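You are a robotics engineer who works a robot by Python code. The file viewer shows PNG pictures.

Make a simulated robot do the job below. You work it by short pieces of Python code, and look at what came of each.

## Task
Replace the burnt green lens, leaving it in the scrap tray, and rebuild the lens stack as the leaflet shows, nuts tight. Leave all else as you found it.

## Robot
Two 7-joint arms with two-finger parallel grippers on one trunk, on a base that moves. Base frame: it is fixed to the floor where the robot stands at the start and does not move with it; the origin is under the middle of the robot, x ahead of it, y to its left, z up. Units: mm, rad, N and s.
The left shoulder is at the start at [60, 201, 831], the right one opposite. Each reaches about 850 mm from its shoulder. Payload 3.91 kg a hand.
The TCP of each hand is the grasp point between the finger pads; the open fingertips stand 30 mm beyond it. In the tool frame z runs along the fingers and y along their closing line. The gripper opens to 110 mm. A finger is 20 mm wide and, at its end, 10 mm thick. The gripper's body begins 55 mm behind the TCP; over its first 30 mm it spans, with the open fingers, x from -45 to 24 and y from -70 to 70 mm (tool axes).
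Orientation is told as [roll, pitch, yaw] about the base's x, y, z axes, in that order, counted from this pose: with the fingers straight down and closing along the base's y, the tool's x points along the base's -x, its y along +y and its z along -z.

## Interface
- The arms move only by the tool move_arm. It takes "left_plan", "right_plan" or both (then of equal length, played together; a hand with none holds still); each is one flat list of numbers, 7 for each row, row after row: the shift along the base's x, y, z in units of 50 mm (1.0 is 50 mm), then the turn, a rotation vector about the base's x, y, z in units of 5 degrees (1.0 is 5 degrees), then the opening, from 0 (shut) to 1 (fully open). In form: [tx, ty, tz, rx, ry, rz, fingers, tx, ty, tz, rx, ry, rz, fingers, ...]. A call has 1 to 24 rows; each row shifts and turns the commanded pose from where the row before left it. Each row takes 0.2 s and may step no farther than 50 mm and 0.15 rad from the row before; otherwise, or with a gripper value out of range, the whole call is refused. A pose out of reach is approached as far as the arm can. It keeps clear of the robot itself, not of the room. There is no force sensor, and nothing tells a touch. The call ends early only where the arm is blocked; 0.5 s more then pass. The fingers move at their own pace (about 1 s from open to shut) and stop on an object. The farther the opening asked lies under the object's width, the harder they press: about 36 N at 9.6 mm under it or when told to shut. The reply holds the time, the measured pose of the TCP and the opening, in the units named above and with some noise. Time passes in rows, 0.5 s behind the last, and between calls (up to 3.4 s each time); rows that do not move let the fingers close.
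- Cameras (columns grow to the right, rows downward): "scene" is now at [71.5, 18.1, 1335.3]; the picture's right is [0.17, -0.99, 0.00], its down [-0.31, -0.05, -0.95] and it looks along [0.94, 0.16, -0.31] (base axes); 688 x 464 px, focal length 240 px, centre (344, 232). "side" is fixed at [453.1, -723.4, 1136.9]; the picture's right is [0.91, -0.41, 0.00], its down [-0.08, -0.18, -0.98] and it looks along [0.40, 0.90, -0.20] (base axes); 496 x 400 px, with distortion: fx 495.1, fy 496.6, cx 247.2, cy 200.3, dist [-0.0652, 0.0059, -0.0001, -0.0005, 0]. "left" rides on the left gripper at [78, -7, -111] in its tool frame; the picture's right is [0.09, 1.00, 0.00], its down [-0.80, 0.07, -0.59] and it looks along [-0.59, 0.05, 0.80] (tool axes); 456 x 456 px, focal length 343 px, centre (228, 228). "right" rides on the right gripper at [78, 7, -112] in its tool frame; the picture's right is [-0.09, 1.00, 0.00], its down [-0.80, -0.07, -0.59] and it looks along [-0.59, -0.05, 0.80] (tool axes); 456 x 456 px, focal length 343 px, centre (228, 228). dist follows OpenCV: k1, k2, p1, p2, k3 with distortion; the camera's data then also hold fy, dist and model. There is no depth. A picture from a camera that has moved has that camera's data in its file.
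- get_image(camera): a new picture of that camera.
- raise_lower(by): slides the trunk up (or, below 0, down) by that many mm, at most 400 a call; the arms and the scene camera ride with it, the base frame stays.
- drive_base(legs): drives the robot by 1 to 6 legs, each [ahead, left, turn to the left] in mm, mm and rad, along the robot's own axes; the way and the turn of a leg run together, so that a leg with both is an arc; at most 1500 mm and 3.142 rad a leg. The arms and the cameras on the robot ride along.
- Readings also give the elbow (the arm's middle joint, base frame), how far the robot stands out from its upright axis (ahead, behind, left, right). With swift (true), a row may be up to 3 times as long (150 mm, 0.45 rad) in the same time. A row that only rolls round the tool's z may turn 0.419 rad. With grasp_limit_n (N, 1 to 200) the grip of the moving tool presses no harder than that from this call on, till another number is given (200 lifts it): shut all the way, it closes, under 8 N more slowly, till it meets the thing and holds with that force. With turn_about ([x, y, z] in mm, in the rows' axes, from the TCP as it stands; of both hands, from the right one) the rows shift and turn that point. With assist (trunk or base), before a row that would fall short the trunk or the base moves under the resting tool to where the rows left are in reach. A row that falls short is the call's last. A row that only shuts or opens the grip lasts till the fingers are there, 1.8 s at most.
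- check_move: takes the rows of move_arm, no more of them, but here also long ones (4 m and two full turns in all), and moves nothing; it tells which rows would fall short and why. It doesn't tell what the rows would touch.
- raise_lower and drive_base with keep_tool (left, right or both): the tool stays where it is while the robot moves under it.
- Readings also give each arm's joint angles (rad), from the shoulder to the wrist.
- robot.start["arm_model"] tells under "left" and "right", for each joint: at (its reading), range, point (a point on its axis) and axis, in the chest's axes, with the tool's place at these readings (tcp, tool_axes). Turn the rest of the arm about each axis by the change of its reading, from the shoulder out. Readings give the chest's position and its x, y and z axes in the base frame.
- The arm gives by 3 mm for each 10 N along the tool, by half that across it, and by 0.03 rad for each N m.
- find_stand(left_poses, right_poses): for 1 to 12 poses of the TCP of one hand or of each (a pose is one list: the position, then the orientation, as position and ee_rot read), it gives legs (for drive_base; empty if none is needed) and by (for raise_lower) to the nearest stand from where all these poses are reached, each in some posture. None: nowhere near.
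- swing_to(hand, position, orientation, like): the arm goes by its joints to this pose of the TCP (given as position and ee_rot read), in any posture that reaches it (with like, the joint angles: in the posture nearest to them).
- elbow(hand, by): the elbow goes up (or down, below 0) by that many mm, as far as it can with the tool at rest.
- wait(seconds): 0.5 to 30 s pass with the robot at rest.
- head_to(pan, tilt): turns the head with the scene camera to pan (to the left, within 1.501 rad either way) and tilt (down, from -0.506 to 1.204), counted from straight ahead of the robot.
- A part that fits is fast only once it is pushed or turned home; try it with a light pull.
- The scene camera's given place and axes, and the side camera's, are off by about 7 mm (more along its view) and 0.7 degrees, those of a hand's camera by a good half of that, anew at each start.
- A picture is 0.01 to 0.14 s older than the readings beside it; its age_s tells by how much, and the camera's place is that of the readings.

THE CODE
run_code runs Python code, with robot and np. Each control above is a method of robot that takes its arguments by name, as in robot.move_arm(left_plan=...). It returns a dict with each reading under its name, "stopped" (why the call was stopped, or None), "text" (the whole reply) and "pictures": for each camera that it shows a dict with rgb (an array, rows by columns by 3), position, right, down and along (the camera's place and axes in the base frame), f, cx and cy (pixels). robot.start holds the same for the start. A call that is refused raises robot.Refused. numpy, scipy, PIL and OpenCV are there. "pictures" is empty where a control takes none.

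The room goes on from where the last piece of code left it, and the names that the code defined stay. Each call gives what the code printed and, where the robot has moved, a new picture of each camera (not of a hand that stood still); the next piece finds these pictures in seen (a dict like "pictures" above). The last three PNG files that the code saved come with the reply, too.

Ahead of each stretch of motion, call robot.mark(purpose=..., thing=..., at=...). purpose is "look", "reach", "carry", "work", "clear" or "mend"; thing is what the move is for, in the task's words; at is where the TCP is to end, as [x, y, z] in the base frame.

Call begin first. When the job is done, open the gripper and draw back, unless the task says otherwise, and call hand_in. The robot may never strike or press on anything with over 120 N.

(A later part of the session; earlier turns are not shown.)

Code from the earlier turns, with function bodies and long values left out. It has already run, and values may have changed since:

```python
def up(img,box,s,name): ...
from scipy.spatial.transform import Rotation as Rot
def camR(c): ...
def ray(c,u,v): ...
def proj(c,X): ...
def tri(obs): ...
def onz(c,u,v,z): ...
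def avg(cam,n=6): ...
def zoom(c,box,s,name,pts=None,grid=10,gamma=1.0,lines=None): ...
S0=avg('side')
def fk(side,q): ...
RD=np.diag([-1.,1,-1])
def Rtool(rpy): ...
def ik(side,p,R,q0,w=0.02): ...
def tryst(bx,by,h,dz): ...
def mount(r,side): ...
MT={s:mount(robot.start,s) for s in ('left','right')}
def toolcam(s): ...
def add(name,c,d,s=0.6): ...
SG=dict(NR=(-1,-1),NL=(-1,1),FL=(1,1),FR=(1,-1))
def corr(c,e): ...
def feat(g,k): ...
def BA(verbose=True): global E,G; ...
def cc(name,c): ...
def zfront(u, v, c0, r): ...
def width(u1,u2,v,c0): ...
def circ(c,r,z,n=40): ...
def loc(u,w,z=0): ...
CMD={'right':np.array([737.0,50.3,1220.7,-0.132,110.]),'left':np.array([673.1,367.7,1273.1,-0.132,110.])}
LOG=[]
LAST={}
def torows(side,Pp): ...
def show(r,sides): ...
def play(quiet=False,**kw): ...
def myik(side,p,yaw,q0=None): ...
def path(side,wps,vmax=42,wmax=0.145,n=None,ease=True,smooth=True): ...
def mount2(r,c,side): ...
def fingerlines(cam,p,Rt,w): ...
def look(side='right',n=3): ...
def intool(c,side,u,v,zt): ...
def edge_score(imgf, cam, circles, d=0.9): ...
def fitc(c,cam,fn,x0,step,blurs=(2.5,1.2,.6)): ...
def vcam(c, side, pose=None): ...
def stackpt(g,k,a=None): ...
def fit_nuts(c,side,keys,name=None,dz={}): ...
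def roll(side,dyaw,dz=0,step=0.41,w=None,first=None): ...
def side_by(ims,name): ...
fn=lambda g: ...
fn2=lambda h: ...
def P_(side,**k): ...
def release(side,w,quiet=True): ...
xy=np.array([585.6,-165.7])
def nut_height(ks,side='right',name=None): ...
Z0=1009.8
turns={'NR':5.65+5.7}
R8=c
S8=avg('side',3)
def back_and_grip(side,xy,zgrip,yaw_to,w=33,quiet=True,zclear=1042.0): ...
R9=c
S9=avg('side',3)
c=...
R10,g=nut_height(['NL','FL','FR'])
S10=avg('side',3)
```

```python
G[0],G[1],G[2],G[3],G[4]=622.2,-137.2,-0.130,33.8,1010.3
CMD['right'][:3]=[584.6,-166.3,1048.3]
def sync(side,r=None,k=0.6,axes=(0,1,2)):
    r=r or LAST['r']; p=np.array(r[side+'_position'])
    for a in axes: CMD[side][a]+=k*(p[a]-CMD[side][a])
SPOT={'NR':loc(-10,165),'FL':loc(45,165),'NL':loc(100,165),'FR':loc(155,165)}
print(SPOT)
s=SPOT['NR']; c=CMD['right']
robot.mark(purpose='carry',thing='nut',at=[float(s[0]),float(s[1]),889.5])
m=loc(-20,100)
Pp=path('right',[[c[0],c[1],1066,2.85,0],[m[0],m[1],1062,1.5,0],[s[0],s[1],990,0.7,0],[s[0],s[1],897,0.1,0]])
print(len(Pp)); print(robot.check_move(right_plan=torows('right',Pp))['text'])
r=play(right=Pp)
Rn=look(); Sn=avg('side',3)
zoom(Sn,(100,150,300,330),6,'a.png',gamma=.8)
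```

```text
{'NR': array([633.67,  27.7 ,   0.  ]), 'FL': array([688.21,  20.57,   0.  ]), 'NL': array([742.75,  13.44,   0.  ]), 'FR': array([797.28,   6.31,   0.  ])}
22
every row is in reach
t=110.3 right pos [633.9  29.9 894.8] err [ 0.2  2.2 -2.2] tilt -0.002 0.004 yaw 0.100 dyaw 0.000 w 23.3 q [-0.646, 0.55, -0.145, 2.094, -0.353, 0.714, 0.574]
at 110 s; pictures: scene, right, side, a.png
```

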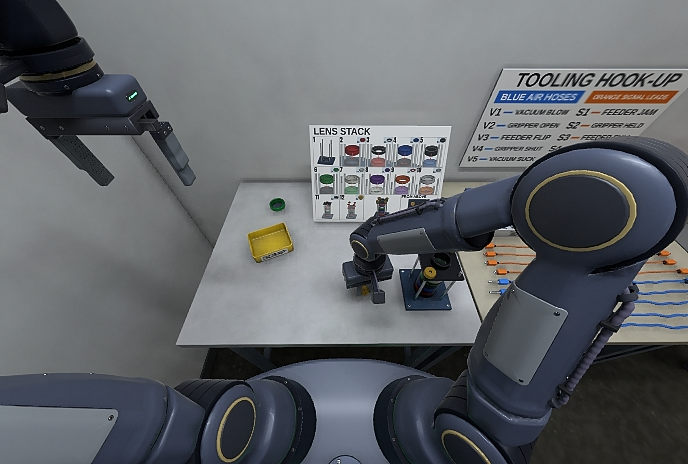

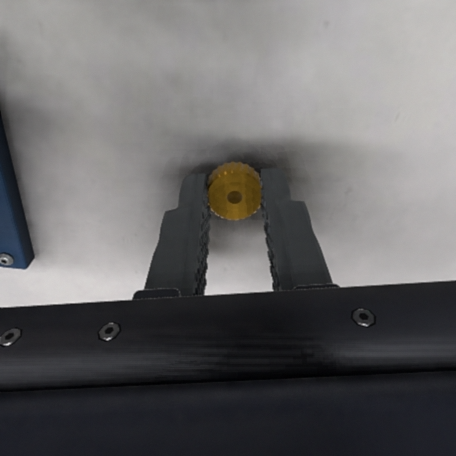

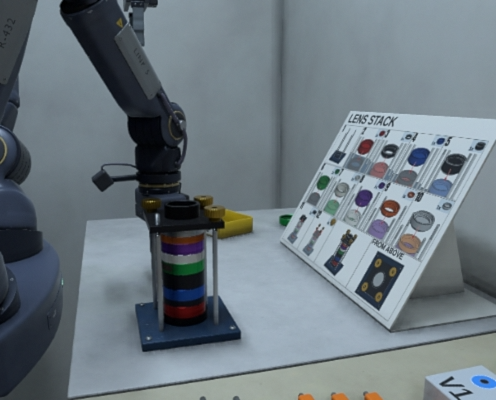

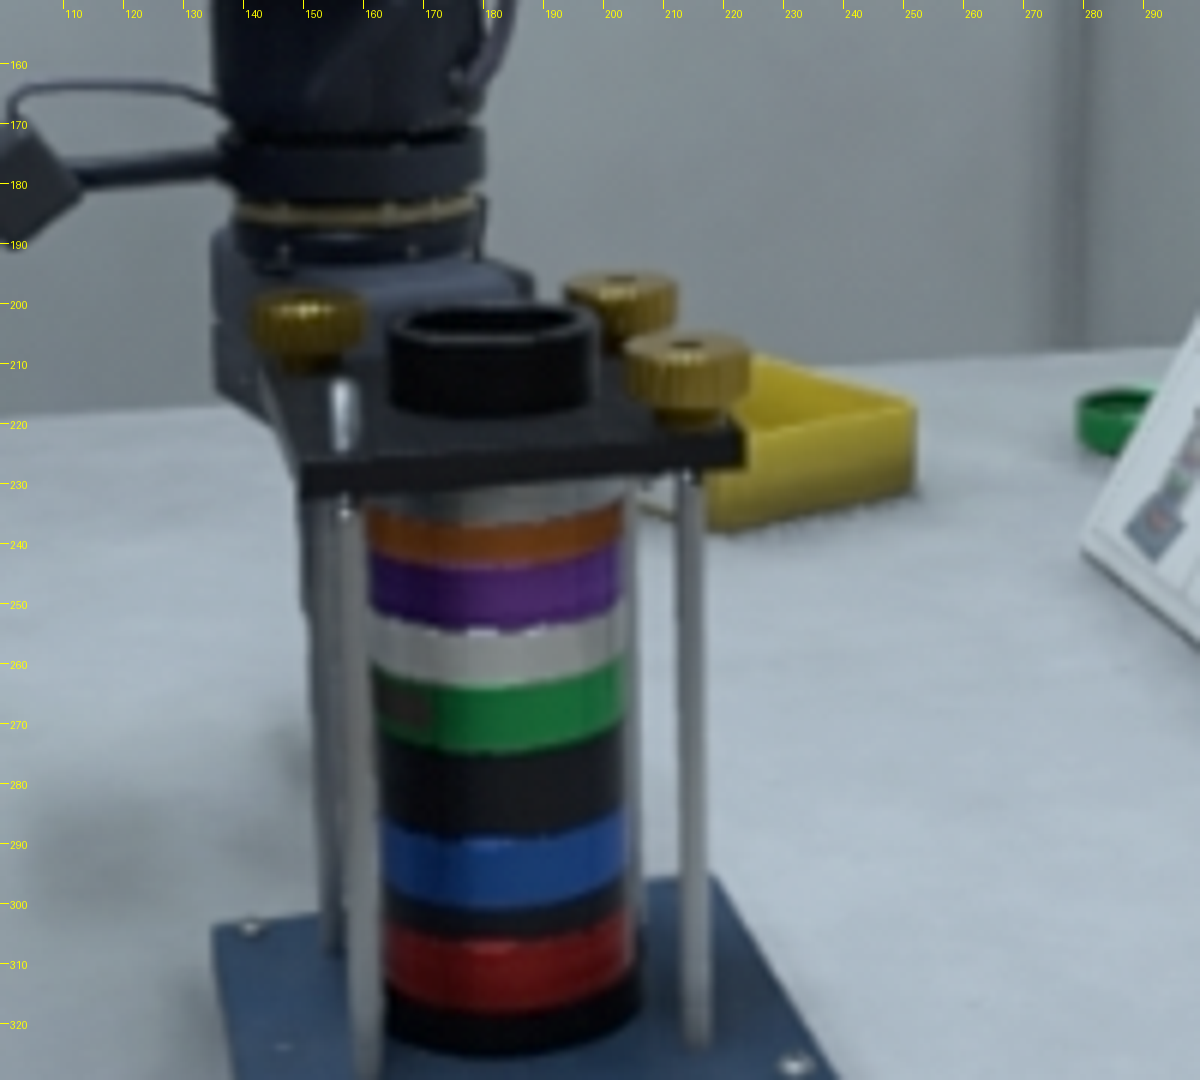

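```python
def campose(c,side):
    Rt=camR(c).T@MT[side][1].T; p=c['position']-Rt@np.array([78.3,7.4 if side=='right' else -6.6,-111.0])
    return p.round(1),Rot.from_matrix(Rt@RD.T).as_euler('xyz').round(3).tolist()
print(campose(Rn,'right'))
sync('right',k=.8)
r=play(right=[P_('right',z=890.5),P_('right',z=888.0)])
Rn2=look(); print(campose(Rn2,'right'))
side_by([zoom(c,(185,140,285,240),7,None,gamma=.8) for c in (Rn,Rn2)],'a.png')
side_by([zoom(c,(0,230,50,280),10,None,gamma=.8) for c in (Rn,Rn2)],'b.png')
```

```text
(array([634.2,  29.1, 895.5]), [-0.004, 0.006, 0.1])
t=110.9 right pos [633.1  29.5 888.8] err [-0.8  0.   0.8] tilt -0.003 0.005 yaw 0.100 dyaw 0.003 w 23.3 q [-0.642, 0.567, -0.148, 2.1, -0.358, 0.689, 0.576] 
(array([634.6,  29.1, 889.6]), [-0.004, 0.004, 0.103])
at 111 s; pictures: scene, right, side, a.png, b.png
```

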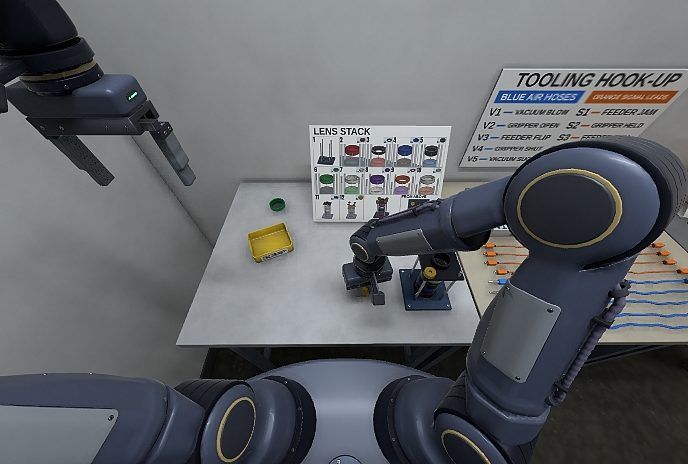

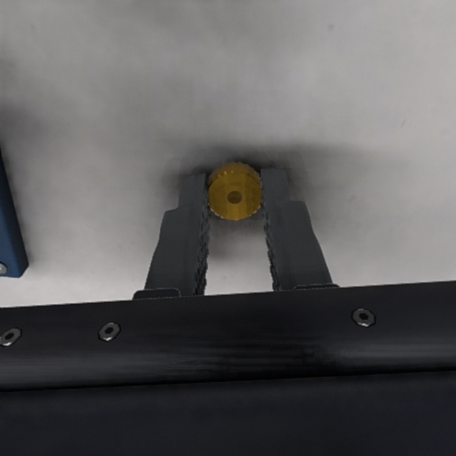

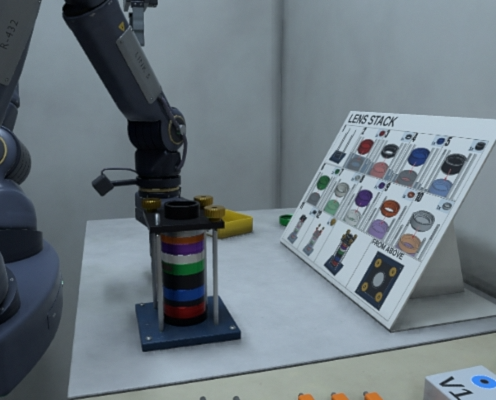

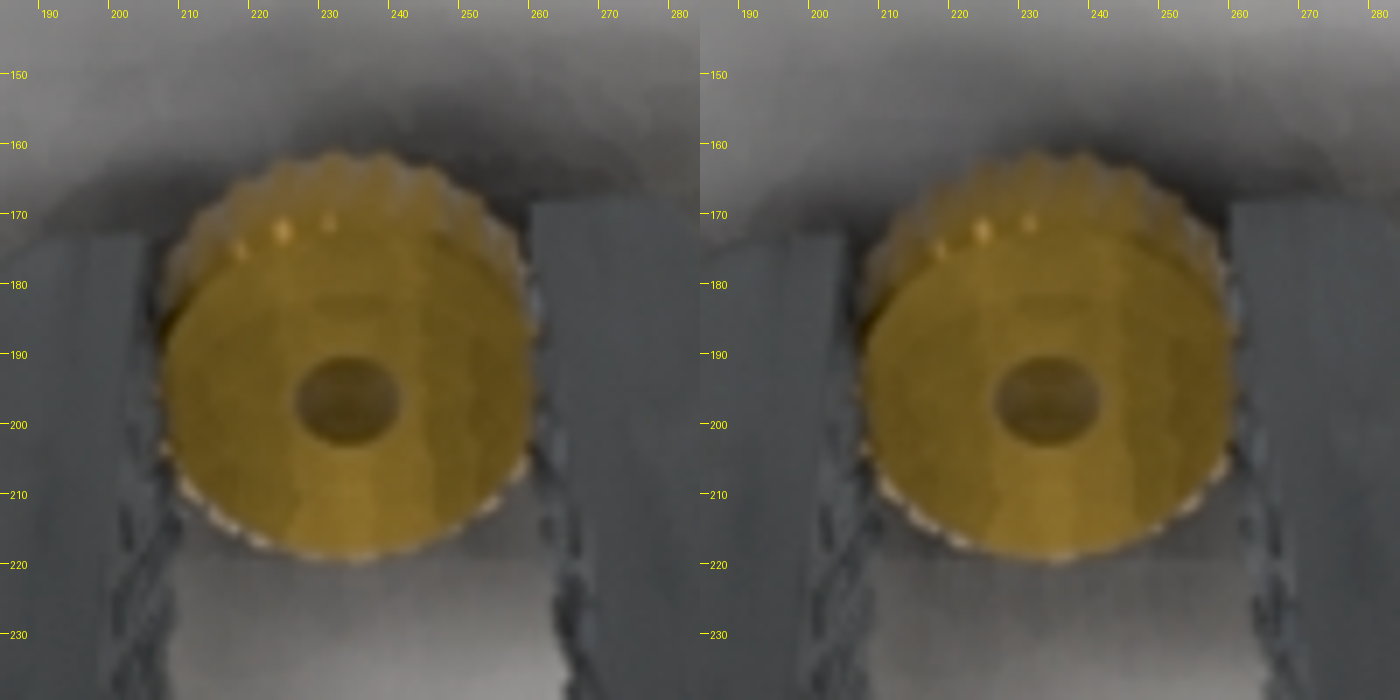

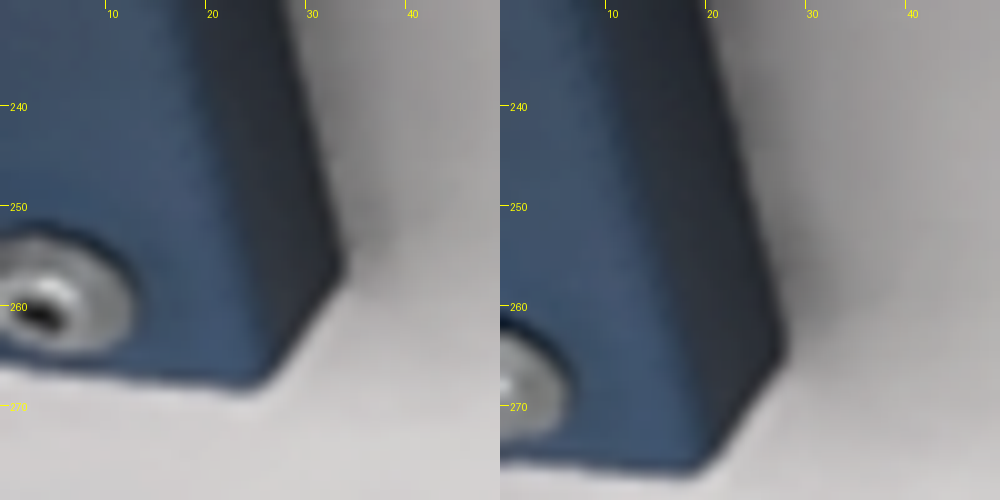

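```python
PLACED={'NR':(np.array([633.8,29.3,889.2]),0.1)}
robot.mark(purpose='clear',thing='nut',at=[634,29,990])
r=release('right',35,False); sync('right',k=.5)
n=feat(G,'nFL'); c=CMD['right']
robot.mark(purpose='reach',thing='nut',at=[float(n[0]),float(n[1]),1032.5])
m=loc(10,130)
Pp=path('right',[[c[0],c[1],930,0.0,35],[m[0],m[1],1055,-1.0,35],[n[0],n[1],1060,-2.25,35],[n[0],n[1],1050,-2.55,35]])
print(len(Pp))
r=play(right=Pp); sync('right')
def fit_stack(side,ks,name='a.png',extra=(),g0=None):
    c=look(side,2); cam=vcam(c,side)
    def fn(g):
        L=[(circ(stackpt(g,k),rr,g[2],60),w) for k in ks for rr,w in ((12,1),(3.2,.7))]
        return L+[(circ(g[:2],rr,g[2]+dz,80),w) for rr,dz,w in extra]
    g,s=fitc(c,cam,fn,g0 if g0 is not None else [G[0],G[1],G[4],G[2]],[1.5,1.5,1.5,.015])
    print('fit',g.round(3).tolist(),round(s,2),{k:stackpt(g,k).round(1).tolist() for k in SG},campose(c,side))
    if name: zoom(c,(0,0,456,300),2.8,name,lines=[proj(cam,X) for X,w in fn(g)],gamma=.7,grid=20)
    return c,g
c,g=fit_stack('right',['NL','FL','FR'])
```

```text
t=111.9 right pos [634.   30.  888.4] err [0.1 0.5 0.4] tilt -0.005 0.001 yaw 0.100 dyaw 0.000 w 34.9 q [-0.648, 0.565, -0.15, 2.101, -0.36, 0.689, 0.583] 
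20
t=116.4 right pos [ 660.9 -110.6 1050.9] err [ 0.8 -2.5  0.9] tilt -0.001 0.000 yaw -2.550 dyaw 0.002 w 34.9 q [-0.766, 0.176, -0.562, 1.833, -0.262, 1.244, 2.721] 
fit [623.774, -137.254, 1010.058, -0.124] 1.87 {'NR': [586.1, -166.6], 'NL': [594.4, -99.5], 'FL': [661.5, -107.9], 'FR': [653.1, -175.0]} (array([ 660.6, -108.1, 1051.5]), [-0.004, -0.001, -2.55])
at 116 s; pictures: scene, right, side, a.png
```

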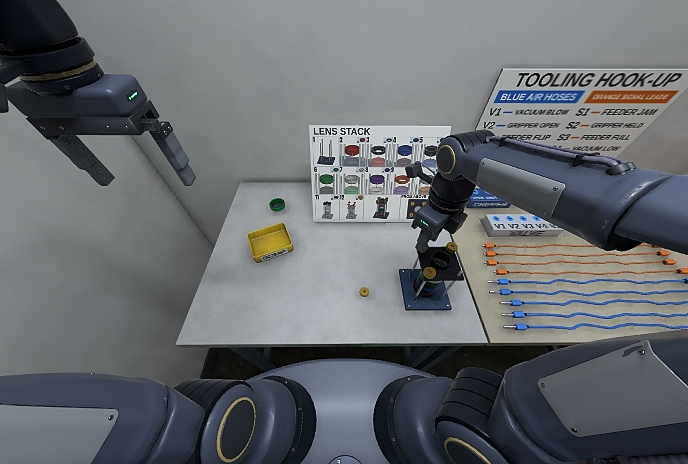

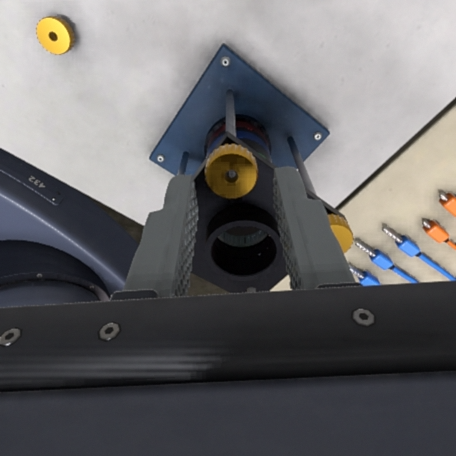

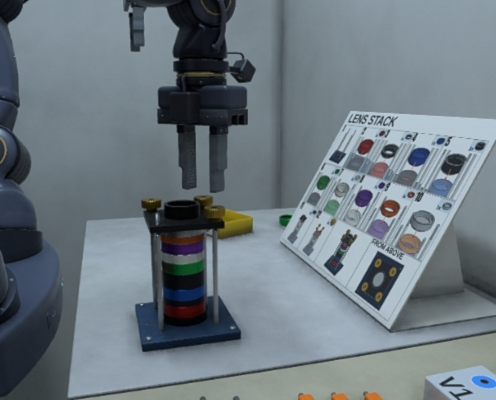

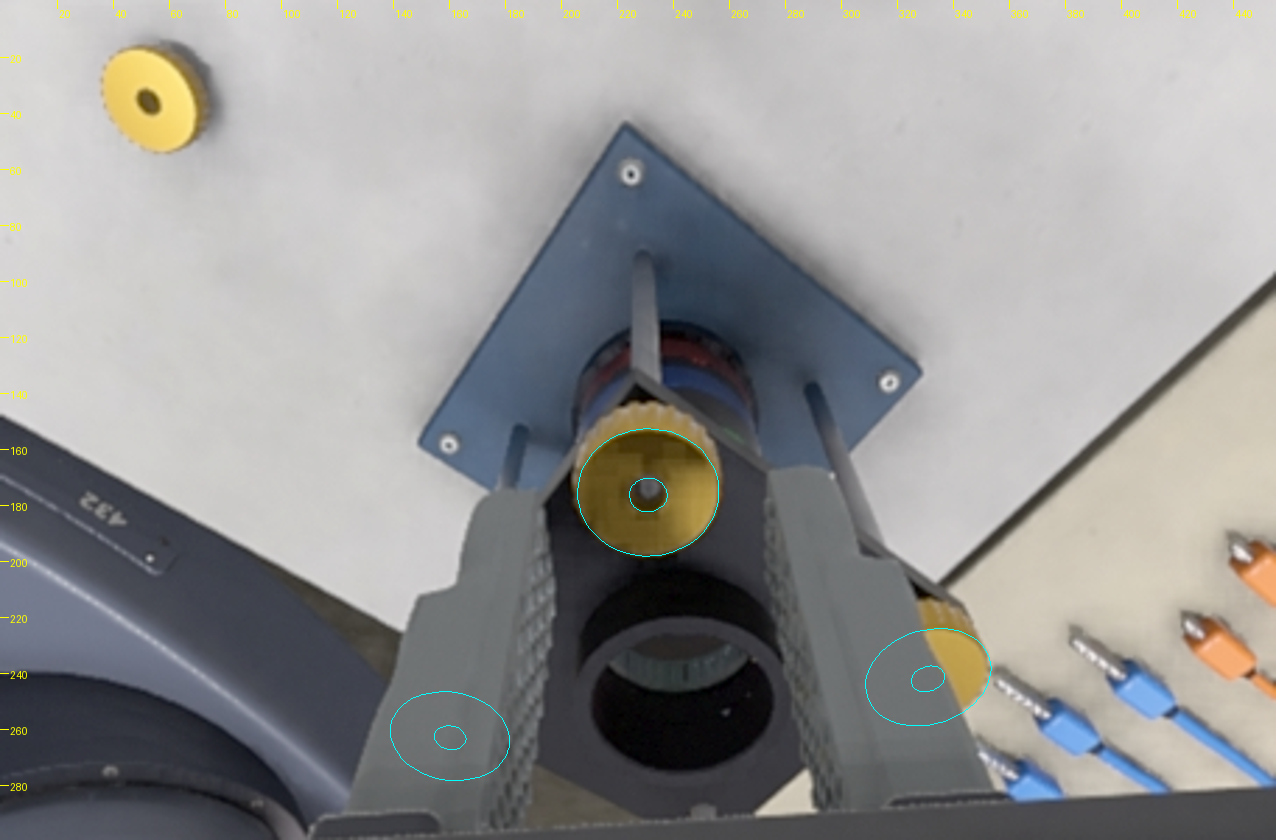

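```python
def meas(side,r=None):
    r=r or LAST['r']; c=robot.get_image(camera=side)['pictures'][side]
    pc,_=campose(c,side); pc=pc-[0,0,0.5]
    return (np.array(r[side+'_position'])+pc)/2
def syncm(side,k=.7,axes=(0,1,2)):
    p=meas(side)
    for a in axes: CMD[side][a]+=k*(p[a]-CMD[side][a])
    return p
def descend_grip(side,xy,z,yaw=None,quiet=False):
    c=CMD[side]; yaw=c[3] if yaw is None else yaw
    a=P_(side,xy=xy,z=(c[2]+z)/2+3,yaw=(c[3]+yaw)/2); b=P_(side,xy=xy,z=z+2,yaw=yaw); d=P_(side,xy=xy,z=z,yaw=yaw); e=d.copy(); e[4]=0
    return play(quiet=quiet,**{side:[a,b,d,e,e]})
def unscrew(k,y0,y1,nst,done=0.0,first=True,pull=4.0):
    side='right'
    for i in range(nst):
        if not(first and i==0):
            xy=CMD[side][:2].copy()
            release(side,33)
            r=back_and_grip(side,xy,1032.5+done/6.283,y0)
        r=LAST['r']; assert r['right_width']<24.6,r['right_width']
        p0=syncm(side,axes=(2,)); d=y1-CMD[side][3]
        Pp=roll(side,d,dz=d/6.283)
        if i==nst-1 and pull: q=Pp[-1].copy(); q[2]+=pull; Pp=np.vstack([Pp,q])
        r=play(right=Pp,quiet=True); done+=d; p1=meas(side)
        print(k,'t',r['time'],'turns %.2f'%(done/6.283),'grip',p0.round(1),'end',p1.round(1),'rise %.1f'%(p1[2]-p0[2]),'cmd',CMD[side][:3].round(1),'q7',r['right_joint angles'][6],'w',r['right_width'])
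    return done,p1[2]-p0[2]
robot.mark(purpose='reach',thing='nut',at=[661.3,-108,1032.5])
r=descend_grip('right',[661.3,-108.0],1032.5,-2.66)
Rg=look(); zoom(Rg,(185,140,285,240),7,'a.png',gamma=.7)
robot.mark(purpose='work',thing='nut',at=[661.3,-108,1040])
turns['FL'],rise=unscrew('FL',-2.66,3.02,4)
zoom(avg('side',3),(170,170,235,235),12,'b.png',gamma=.6,grid=5)
```

```text
t=118.1 right pos [ 661.3 -107.7 1032.3] err [ 0.   0.3 -0.2] tilt 0.001 0.003 yaw -2.660 dyaw 0.001 w 23.8 q [-0.763, 0.201, -0.576, 1.873, -0.255, 1.176, 2.827] 
FL t 121.3 turns 0.90 grip [ 661.  -107.  1032.6] end [ 661.8 -106.6 1032.9] rise 0.4 cmd [ 661.3 -108.  1033.4] q7 -2.752 w 23.8
FL t 129.8 turns 1.81 grip [ 659.7 -107.4 1034.6] end [ 660.8 -107.6 1037. ] rise 2.3 cmd [ 661.3 -108.  1035.2] q7 -2.754 w 23.7
FL t 138.7 turns 2.71 grip [ 660.6 -106.6 1034.8] end [ 661.9 -107.4 1036. ] rise 1.1 cmd [ 661.3 -108.  1035.6] q7 -2.742 w 23.9
FL t 147.6 turns 3.62 grip [ 661.6 -107.2 1036.6] end [ 660.8 -106.8 1036.6] rise -0.1 cmd [ 661.3 -108.  1041.1] q7 -2.74 w 23.7
at 148 s; pictures: scene, right, side, a.png, b.png
```

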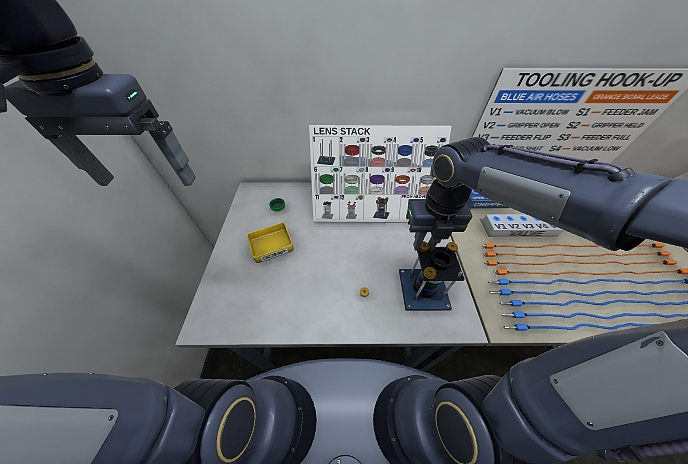

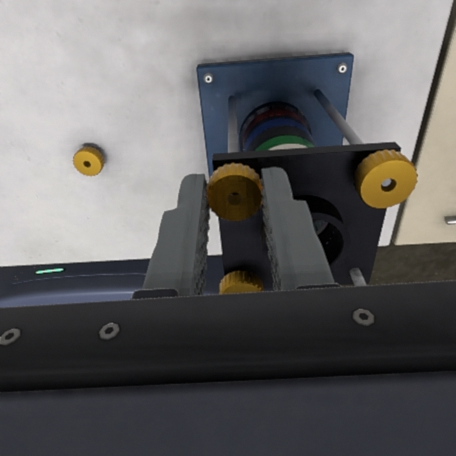

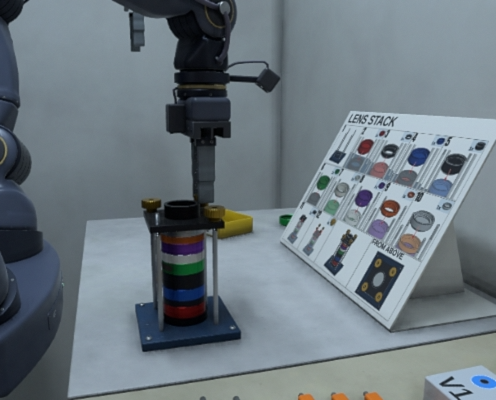

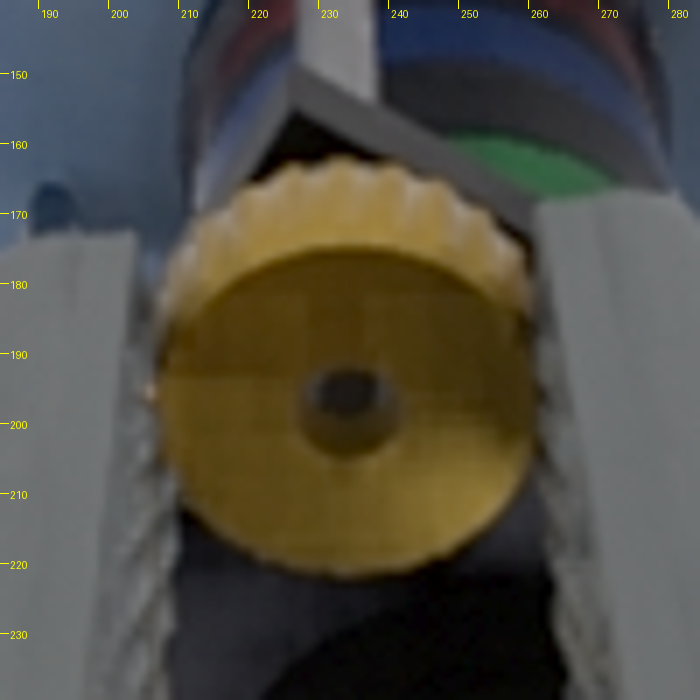

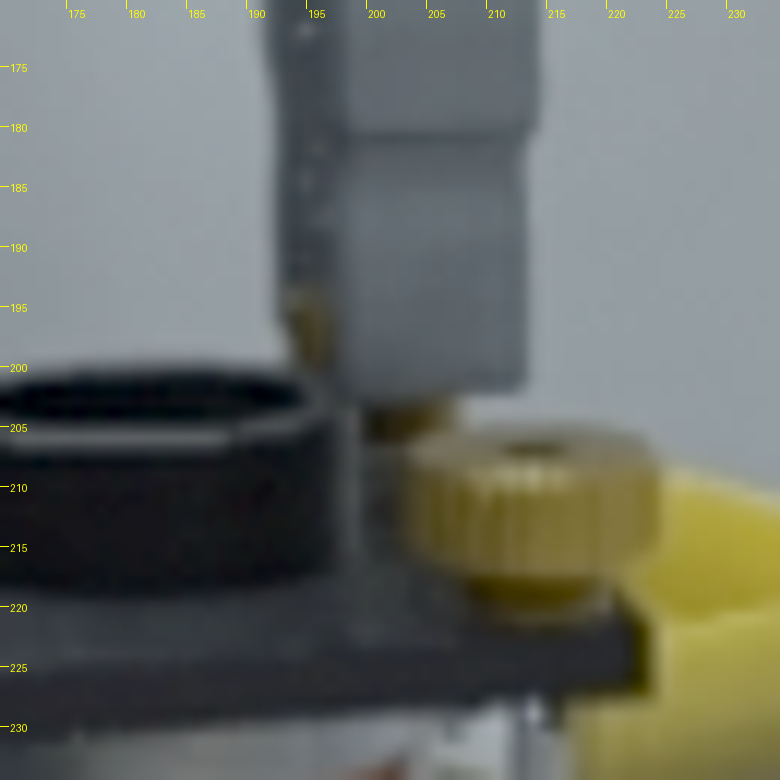

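```python
xy=CMD['right'][:2].copy()
r=release('right',33,False); print('after release',meas('right'))
syncm('right',axes=(2,),k=.8)
r=back_and_grip('right',xy,1036.1,-2.66,quiet=False)
turns['FL'],rise=unscrew('FL',-2.66,3.02,1,done=turns['FL'])
zoom(avg('side',3),(170,170,235,235),12,'b.png',gamma=.6,grid=5)
```

```text
t=148.6 right pos [ 661.1 -107.4 1040.4] err [-0.2  0.6 -0.7] tilt -0.004 -0.003 yaw 3.020 dyaw -0.001 w 32.6 q [-0.166, 0.168, 0.11, 1.85, -0.372, 1.248, -2.733] 
after release [ 661.35 -107.35 1041.05]
t=153.1 right pos [ 660.4 -107.8 1037. ] err [-0.9  0.2  0.9] tilt 0.000 -0.005 yaw -2.660 dyaw -0.003 w 23.3 q [-0.639, 0.187, -0.429, 1.862, -0.284, 1.201, 2.861] 
FL t 156.6 turns 4.52 grip [ 660.4 -107.  1036.6] end [ 660.  -107.8 1041.8] rise 5.1 cmd [ 661.3 -108.  1041.4] q7 -2.735 w 23.3
at 157 s; pictures: scene, right, side, b.png
```

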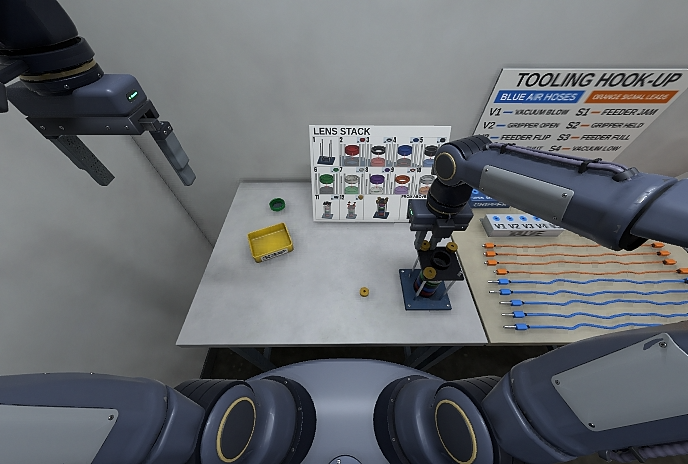

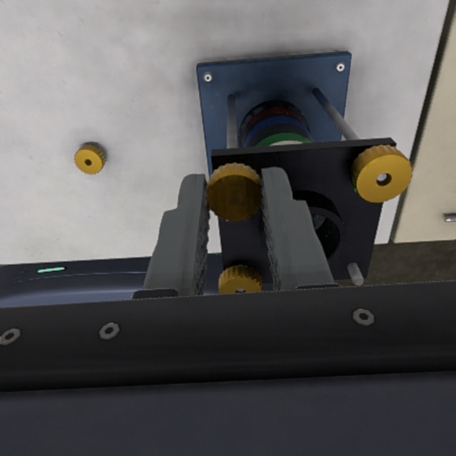

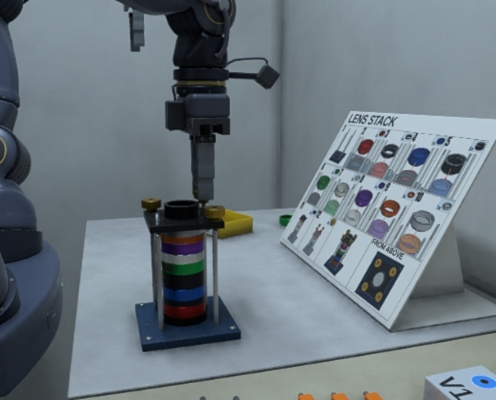

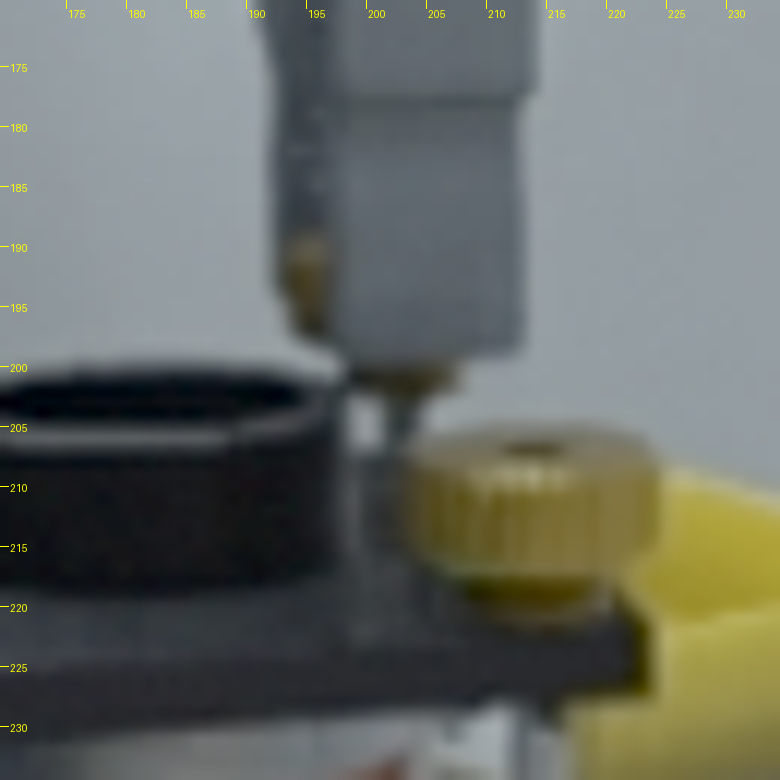

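```python
def carry_down(k,yaw,zset):
    s=SPOT[k]; c=CMD['right'].copy(); su=(s[:2]-G[:2])@np.array([np.cos(G[2]),np.sin(G[2])])
    robot.mark(purpose='carry',thing='nut',at=[float(s[0]),float(s[1]),float(zset)])
    m=loc(su*0.8,115)
    Pp=path('right',[[c[0],c[1],1054,c[3]-.05,0],[c[0]+(m[0]-c[0])*.05,c[1]+(m[1]-c[1])*.05,1068,c[3]-.3,0],[m[0],m[1],1058,(c[3]+yaw)/2,0],[s[0],s[1],985,yaw+.55,0],[s[0],s[1],zset+8,yaw+.03,0]])
    Pp=np.vstack([Pp,[s[0],s[1],zset+2.5,yaw,0],[s[0],s[1],zset,yaw,0]])
    r=play(right=Pp); p=meas('right'); print('set at',p.round(1),len(Pp)); return p
syncm('right')
p=carry_down('FL',0.45,887.5)
```

```text
t=161.2 right pos [687.9  19.6 887.6] err [-0.3 -1.   0.1] tilt 0.003 0.001 yaw 0.450 dyaw -0.001 w 23.3 q [-0.599, 0.649, -0.208, 1.927, -0.286, 0.744, 0.072] 
set at [688.6  19.4 888.2] 21
at 161 s; pictures: scene, right, side
```

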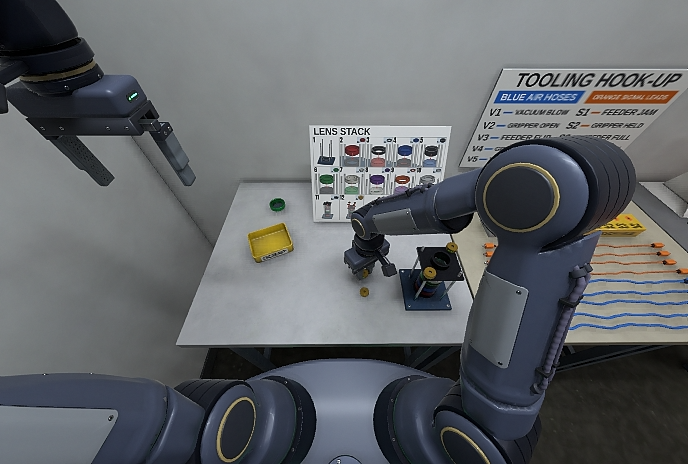

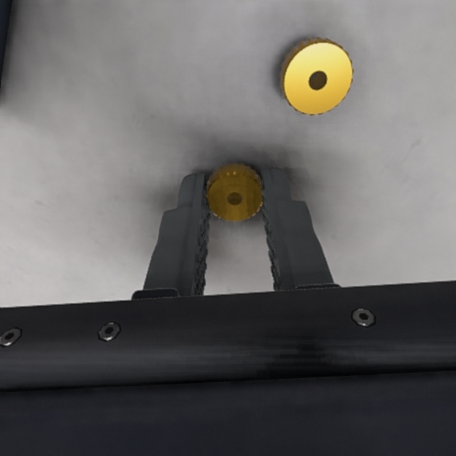

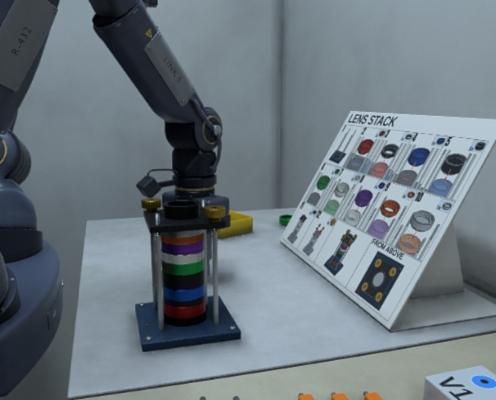

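```python
def fit_one(c,side,x0,name=None,fixz=False):
    cam=vcam(c,side)
    if fixz:
        fn=lambda h:[(circ(h[:2],rr,x0[2],60),w) for rr,w in ((12,1),(3.2,.7))]
        h,s=fitc(c,cam,fn,x0[:2],[1.5,1.5]); h=np.r_[h,x0[2]]
    else:
        fn=lambda h:[(circ(h[:2],rr,h[2],60),w) for rr,w in ((12,1),(3.2,.7))]
        h,s=fitc(c,cam,fn,x0,[1.5,1.5,1.5])
    if name:
        u,v=proj(cam,h)[0].astype(int); zoom(c,(u-70,v-60,u+70,v+60),6,name,lines=[proj(cam,X) for X,w in fn(h)],gamma=.7,grid=20)
    return h,s
c=look(); print(fit_one(c,'right',[634,29.5,866]))
PLACED['FL']=(p,0.45)
def to_nut(k,yaw,ks,w=33):
    c=CMD['right'].copy()
    robot.mark(purpose='clear',thing='nut',at=[float(c[0]),float(c[1]),930])
    release('right',w+2); syncm('right',k=.5)
    n=feat(G,'n'+k); c=CMD['right'].copy()
    robot.mark(purpose='reach',thing='nut',at=[float(n[0]),float(n[1]),1032.5])
    m=c[:2]+(n[:2]-c[:2])*.25
    Pp=path('right',[[c[0],c[1],930,c[3]-.1,w+2],[m[0],m[1],1055,c[3]+(yaw-c[3])*.42,w+2],[n[0],n[1],1060,yaw+.35,w+2],[n[0],n[1],1050,yaw+.1,w+2]])
    play(right=Pp); syncm('right')
    return fit_stack('right',ks,extra=((16,-0.8,.7),))
c,g=to_nut('NL',-1.72,['NL','FR'])
```

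```text
(array([632.64,  30.94, 862.72]), np.float64(1.6281467862691477))
t=165.4 right pos [ 592.3  -99.9 1051.1] err [-0.8 -0.6  1.1] tilt -0.002 0.002 yaw -1.620 dyaw 0.001 w 34.4 q [-0.819, -0.038, -0.468, 2.039, -0.358, 1.281, 1.969] 
fit [623.338, -137.14, 1009.696, -0.125] 2.36 {'NR': [585.6, -166.5], 'NL': [594.0, -99.4], 'FL': [661.1, -107.8], 'FR': [652.7, -174.9]} (array([ 590.8,  -98.6, 1050.4]), [-0.003, 0.002, -1.622])
at 165 s; pictures: scene, right, side, a.png
```

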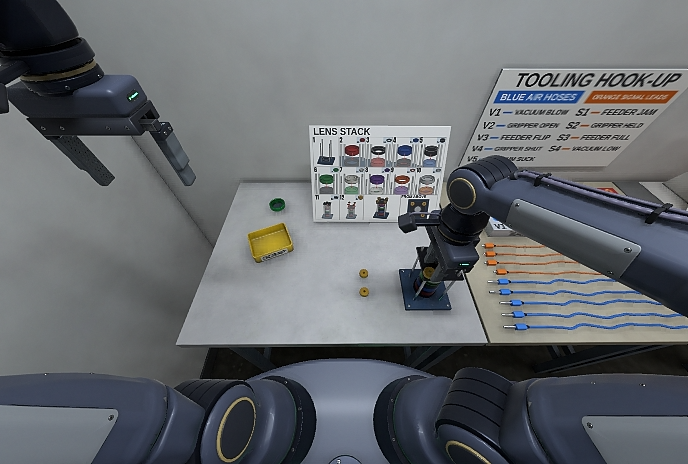

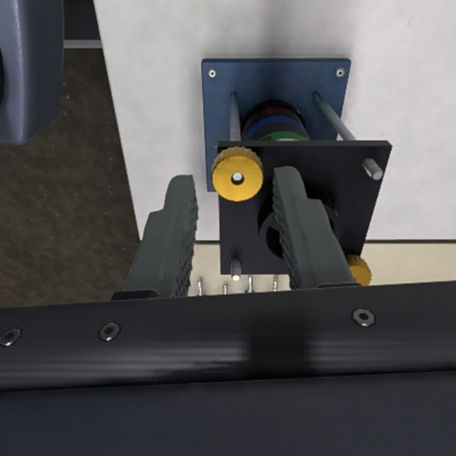

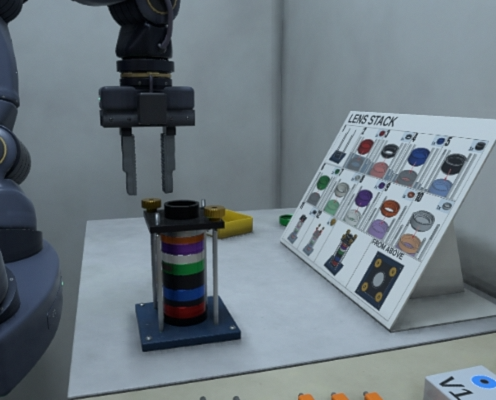

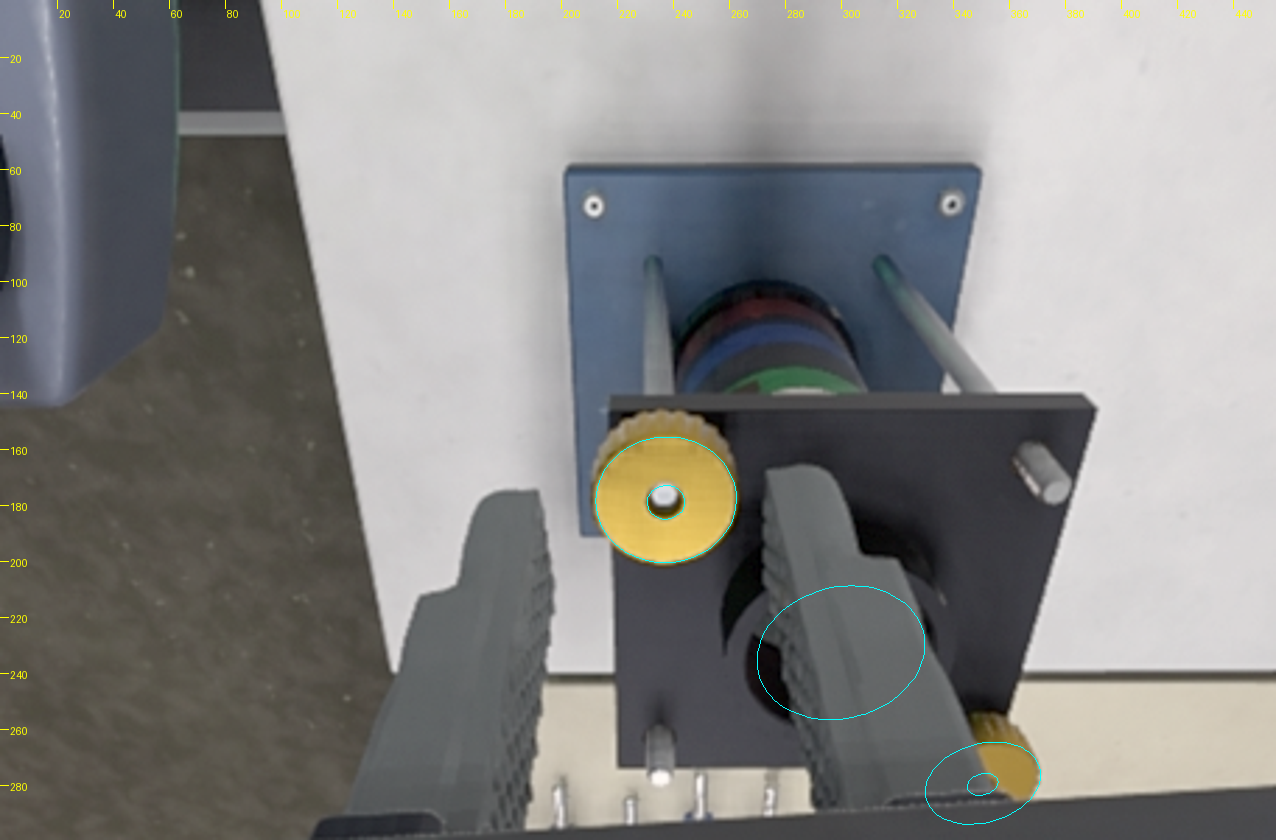

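```python
r=descend_grip('right',[593.9,-99.4],1032.3,-1.72)
robot.mark(purpose='work',thing='nut',at=[594,-99,1041])
turns['NL'],rise=unscrew('NL',-1.72,3.04,6)
zoom(avg('side',3),(125,170,190,235),12,'b.png',gamma=.6,grid=5)
```

```text
t=167.2 right pos [ 593.3  -99.1 1031.4] err [-0.6  0.3 -0.9] tilt -0.001 0.002 yaw -1.720 dyaw -0.001 w 22.7 q [-0.798, -0.009, -0.48, 2.077, -0.36, 1.211, 2.056] 
NL t 170.1 turns 0.76 grip [ 593.4  -99.8 1032.4] end [ 592.6  -97.8 1032.8] rise 0.3 cmd [ 593.9  -99.4 1033.2] q7 -2.704 w 23.4
NL t 177.6 turns 1.52 grip [ 592.9 -101.  1032.4] end [ 593.   -98.2 1033.4] rise 1.1 cmd [ 593.9  -99.4 1033.4] q7 -2.707 w 23.7
NL t 185.4 turns 2.27 grip [ 593.5 -100.8 1034.6] end [ 593.   -97.4 1035.6] rise 1.0 cmd [ 593.9  -99.4 1035.2] q7 -2.716 w 22.6
NL t 192.9 turns 3.03 grip [ 594.1  -99.  1035.1] end [ 593.5  -98.4 1036.2] rise 1.1 cmd [ 593.9  -99.4 1035.8] q7 -2.714 w 23.6
NL t 200.6 turns 3.79 grip [ 593.8  -98.4 1036.6] end [ 593.4  -97.6 1038.2] rise 1.5 cmd [ 593.9  -99.4 1037.1] q7 -2.712 w 23.3
NL t 208.1 turns 4.55 grip [ 593.6  -99.4 1037.2] end [ 594.   -97.5 1041.6] rise 4.4 cmd [ 593.9  -99.4 1041.6] q7 -2.712 w 23.2
at 208 s; pictures: scene, right, side, b.png
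```

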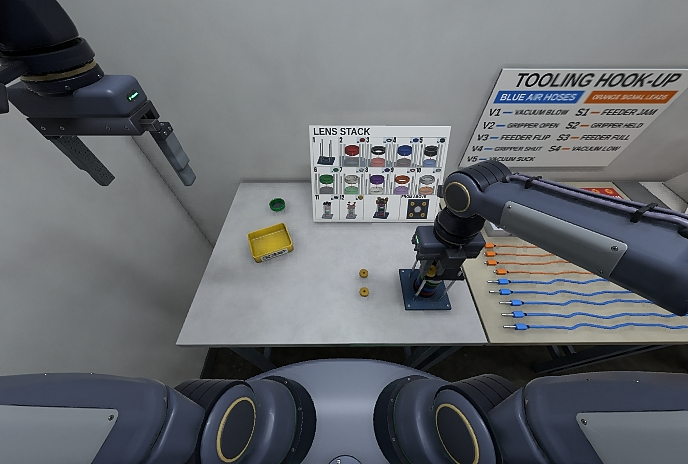

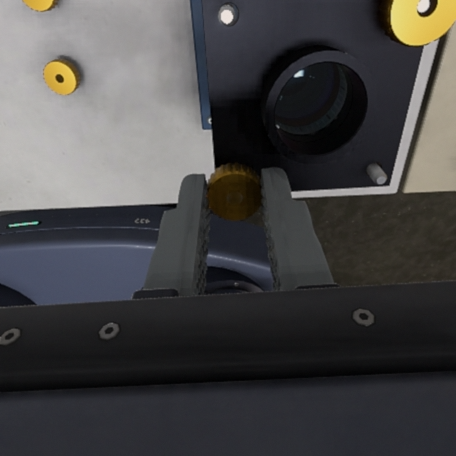

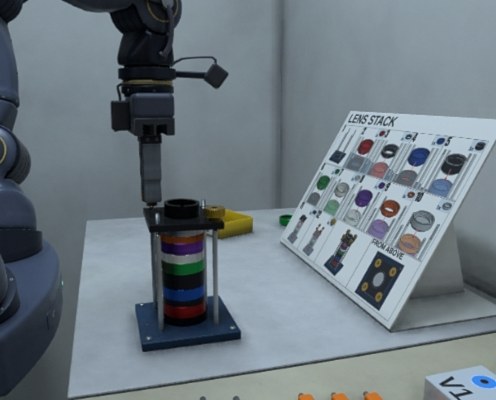

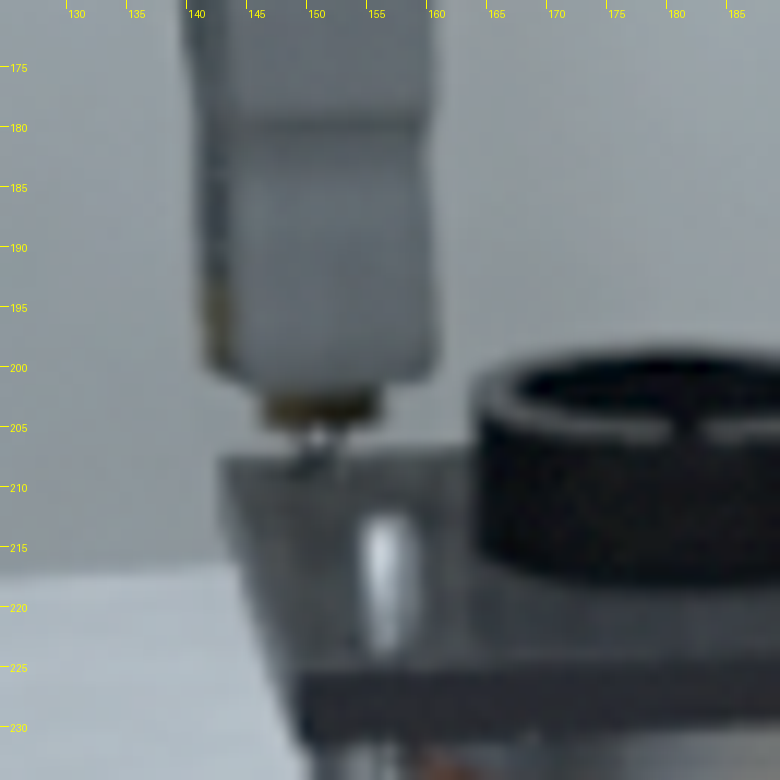

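```python
Sx=avg('side',5)
side_by([zoom(c,(135,190,230,330),7.5,None,gamma=.6,grid=10) for c in (S0,Sx)],'a.png')
Rx=look(); zoom(Rx,(180,0,456,230),5,'b.png',gamma=.55,grid=20)
```

```text
at 208 s; pictures: a.png, b.png
```

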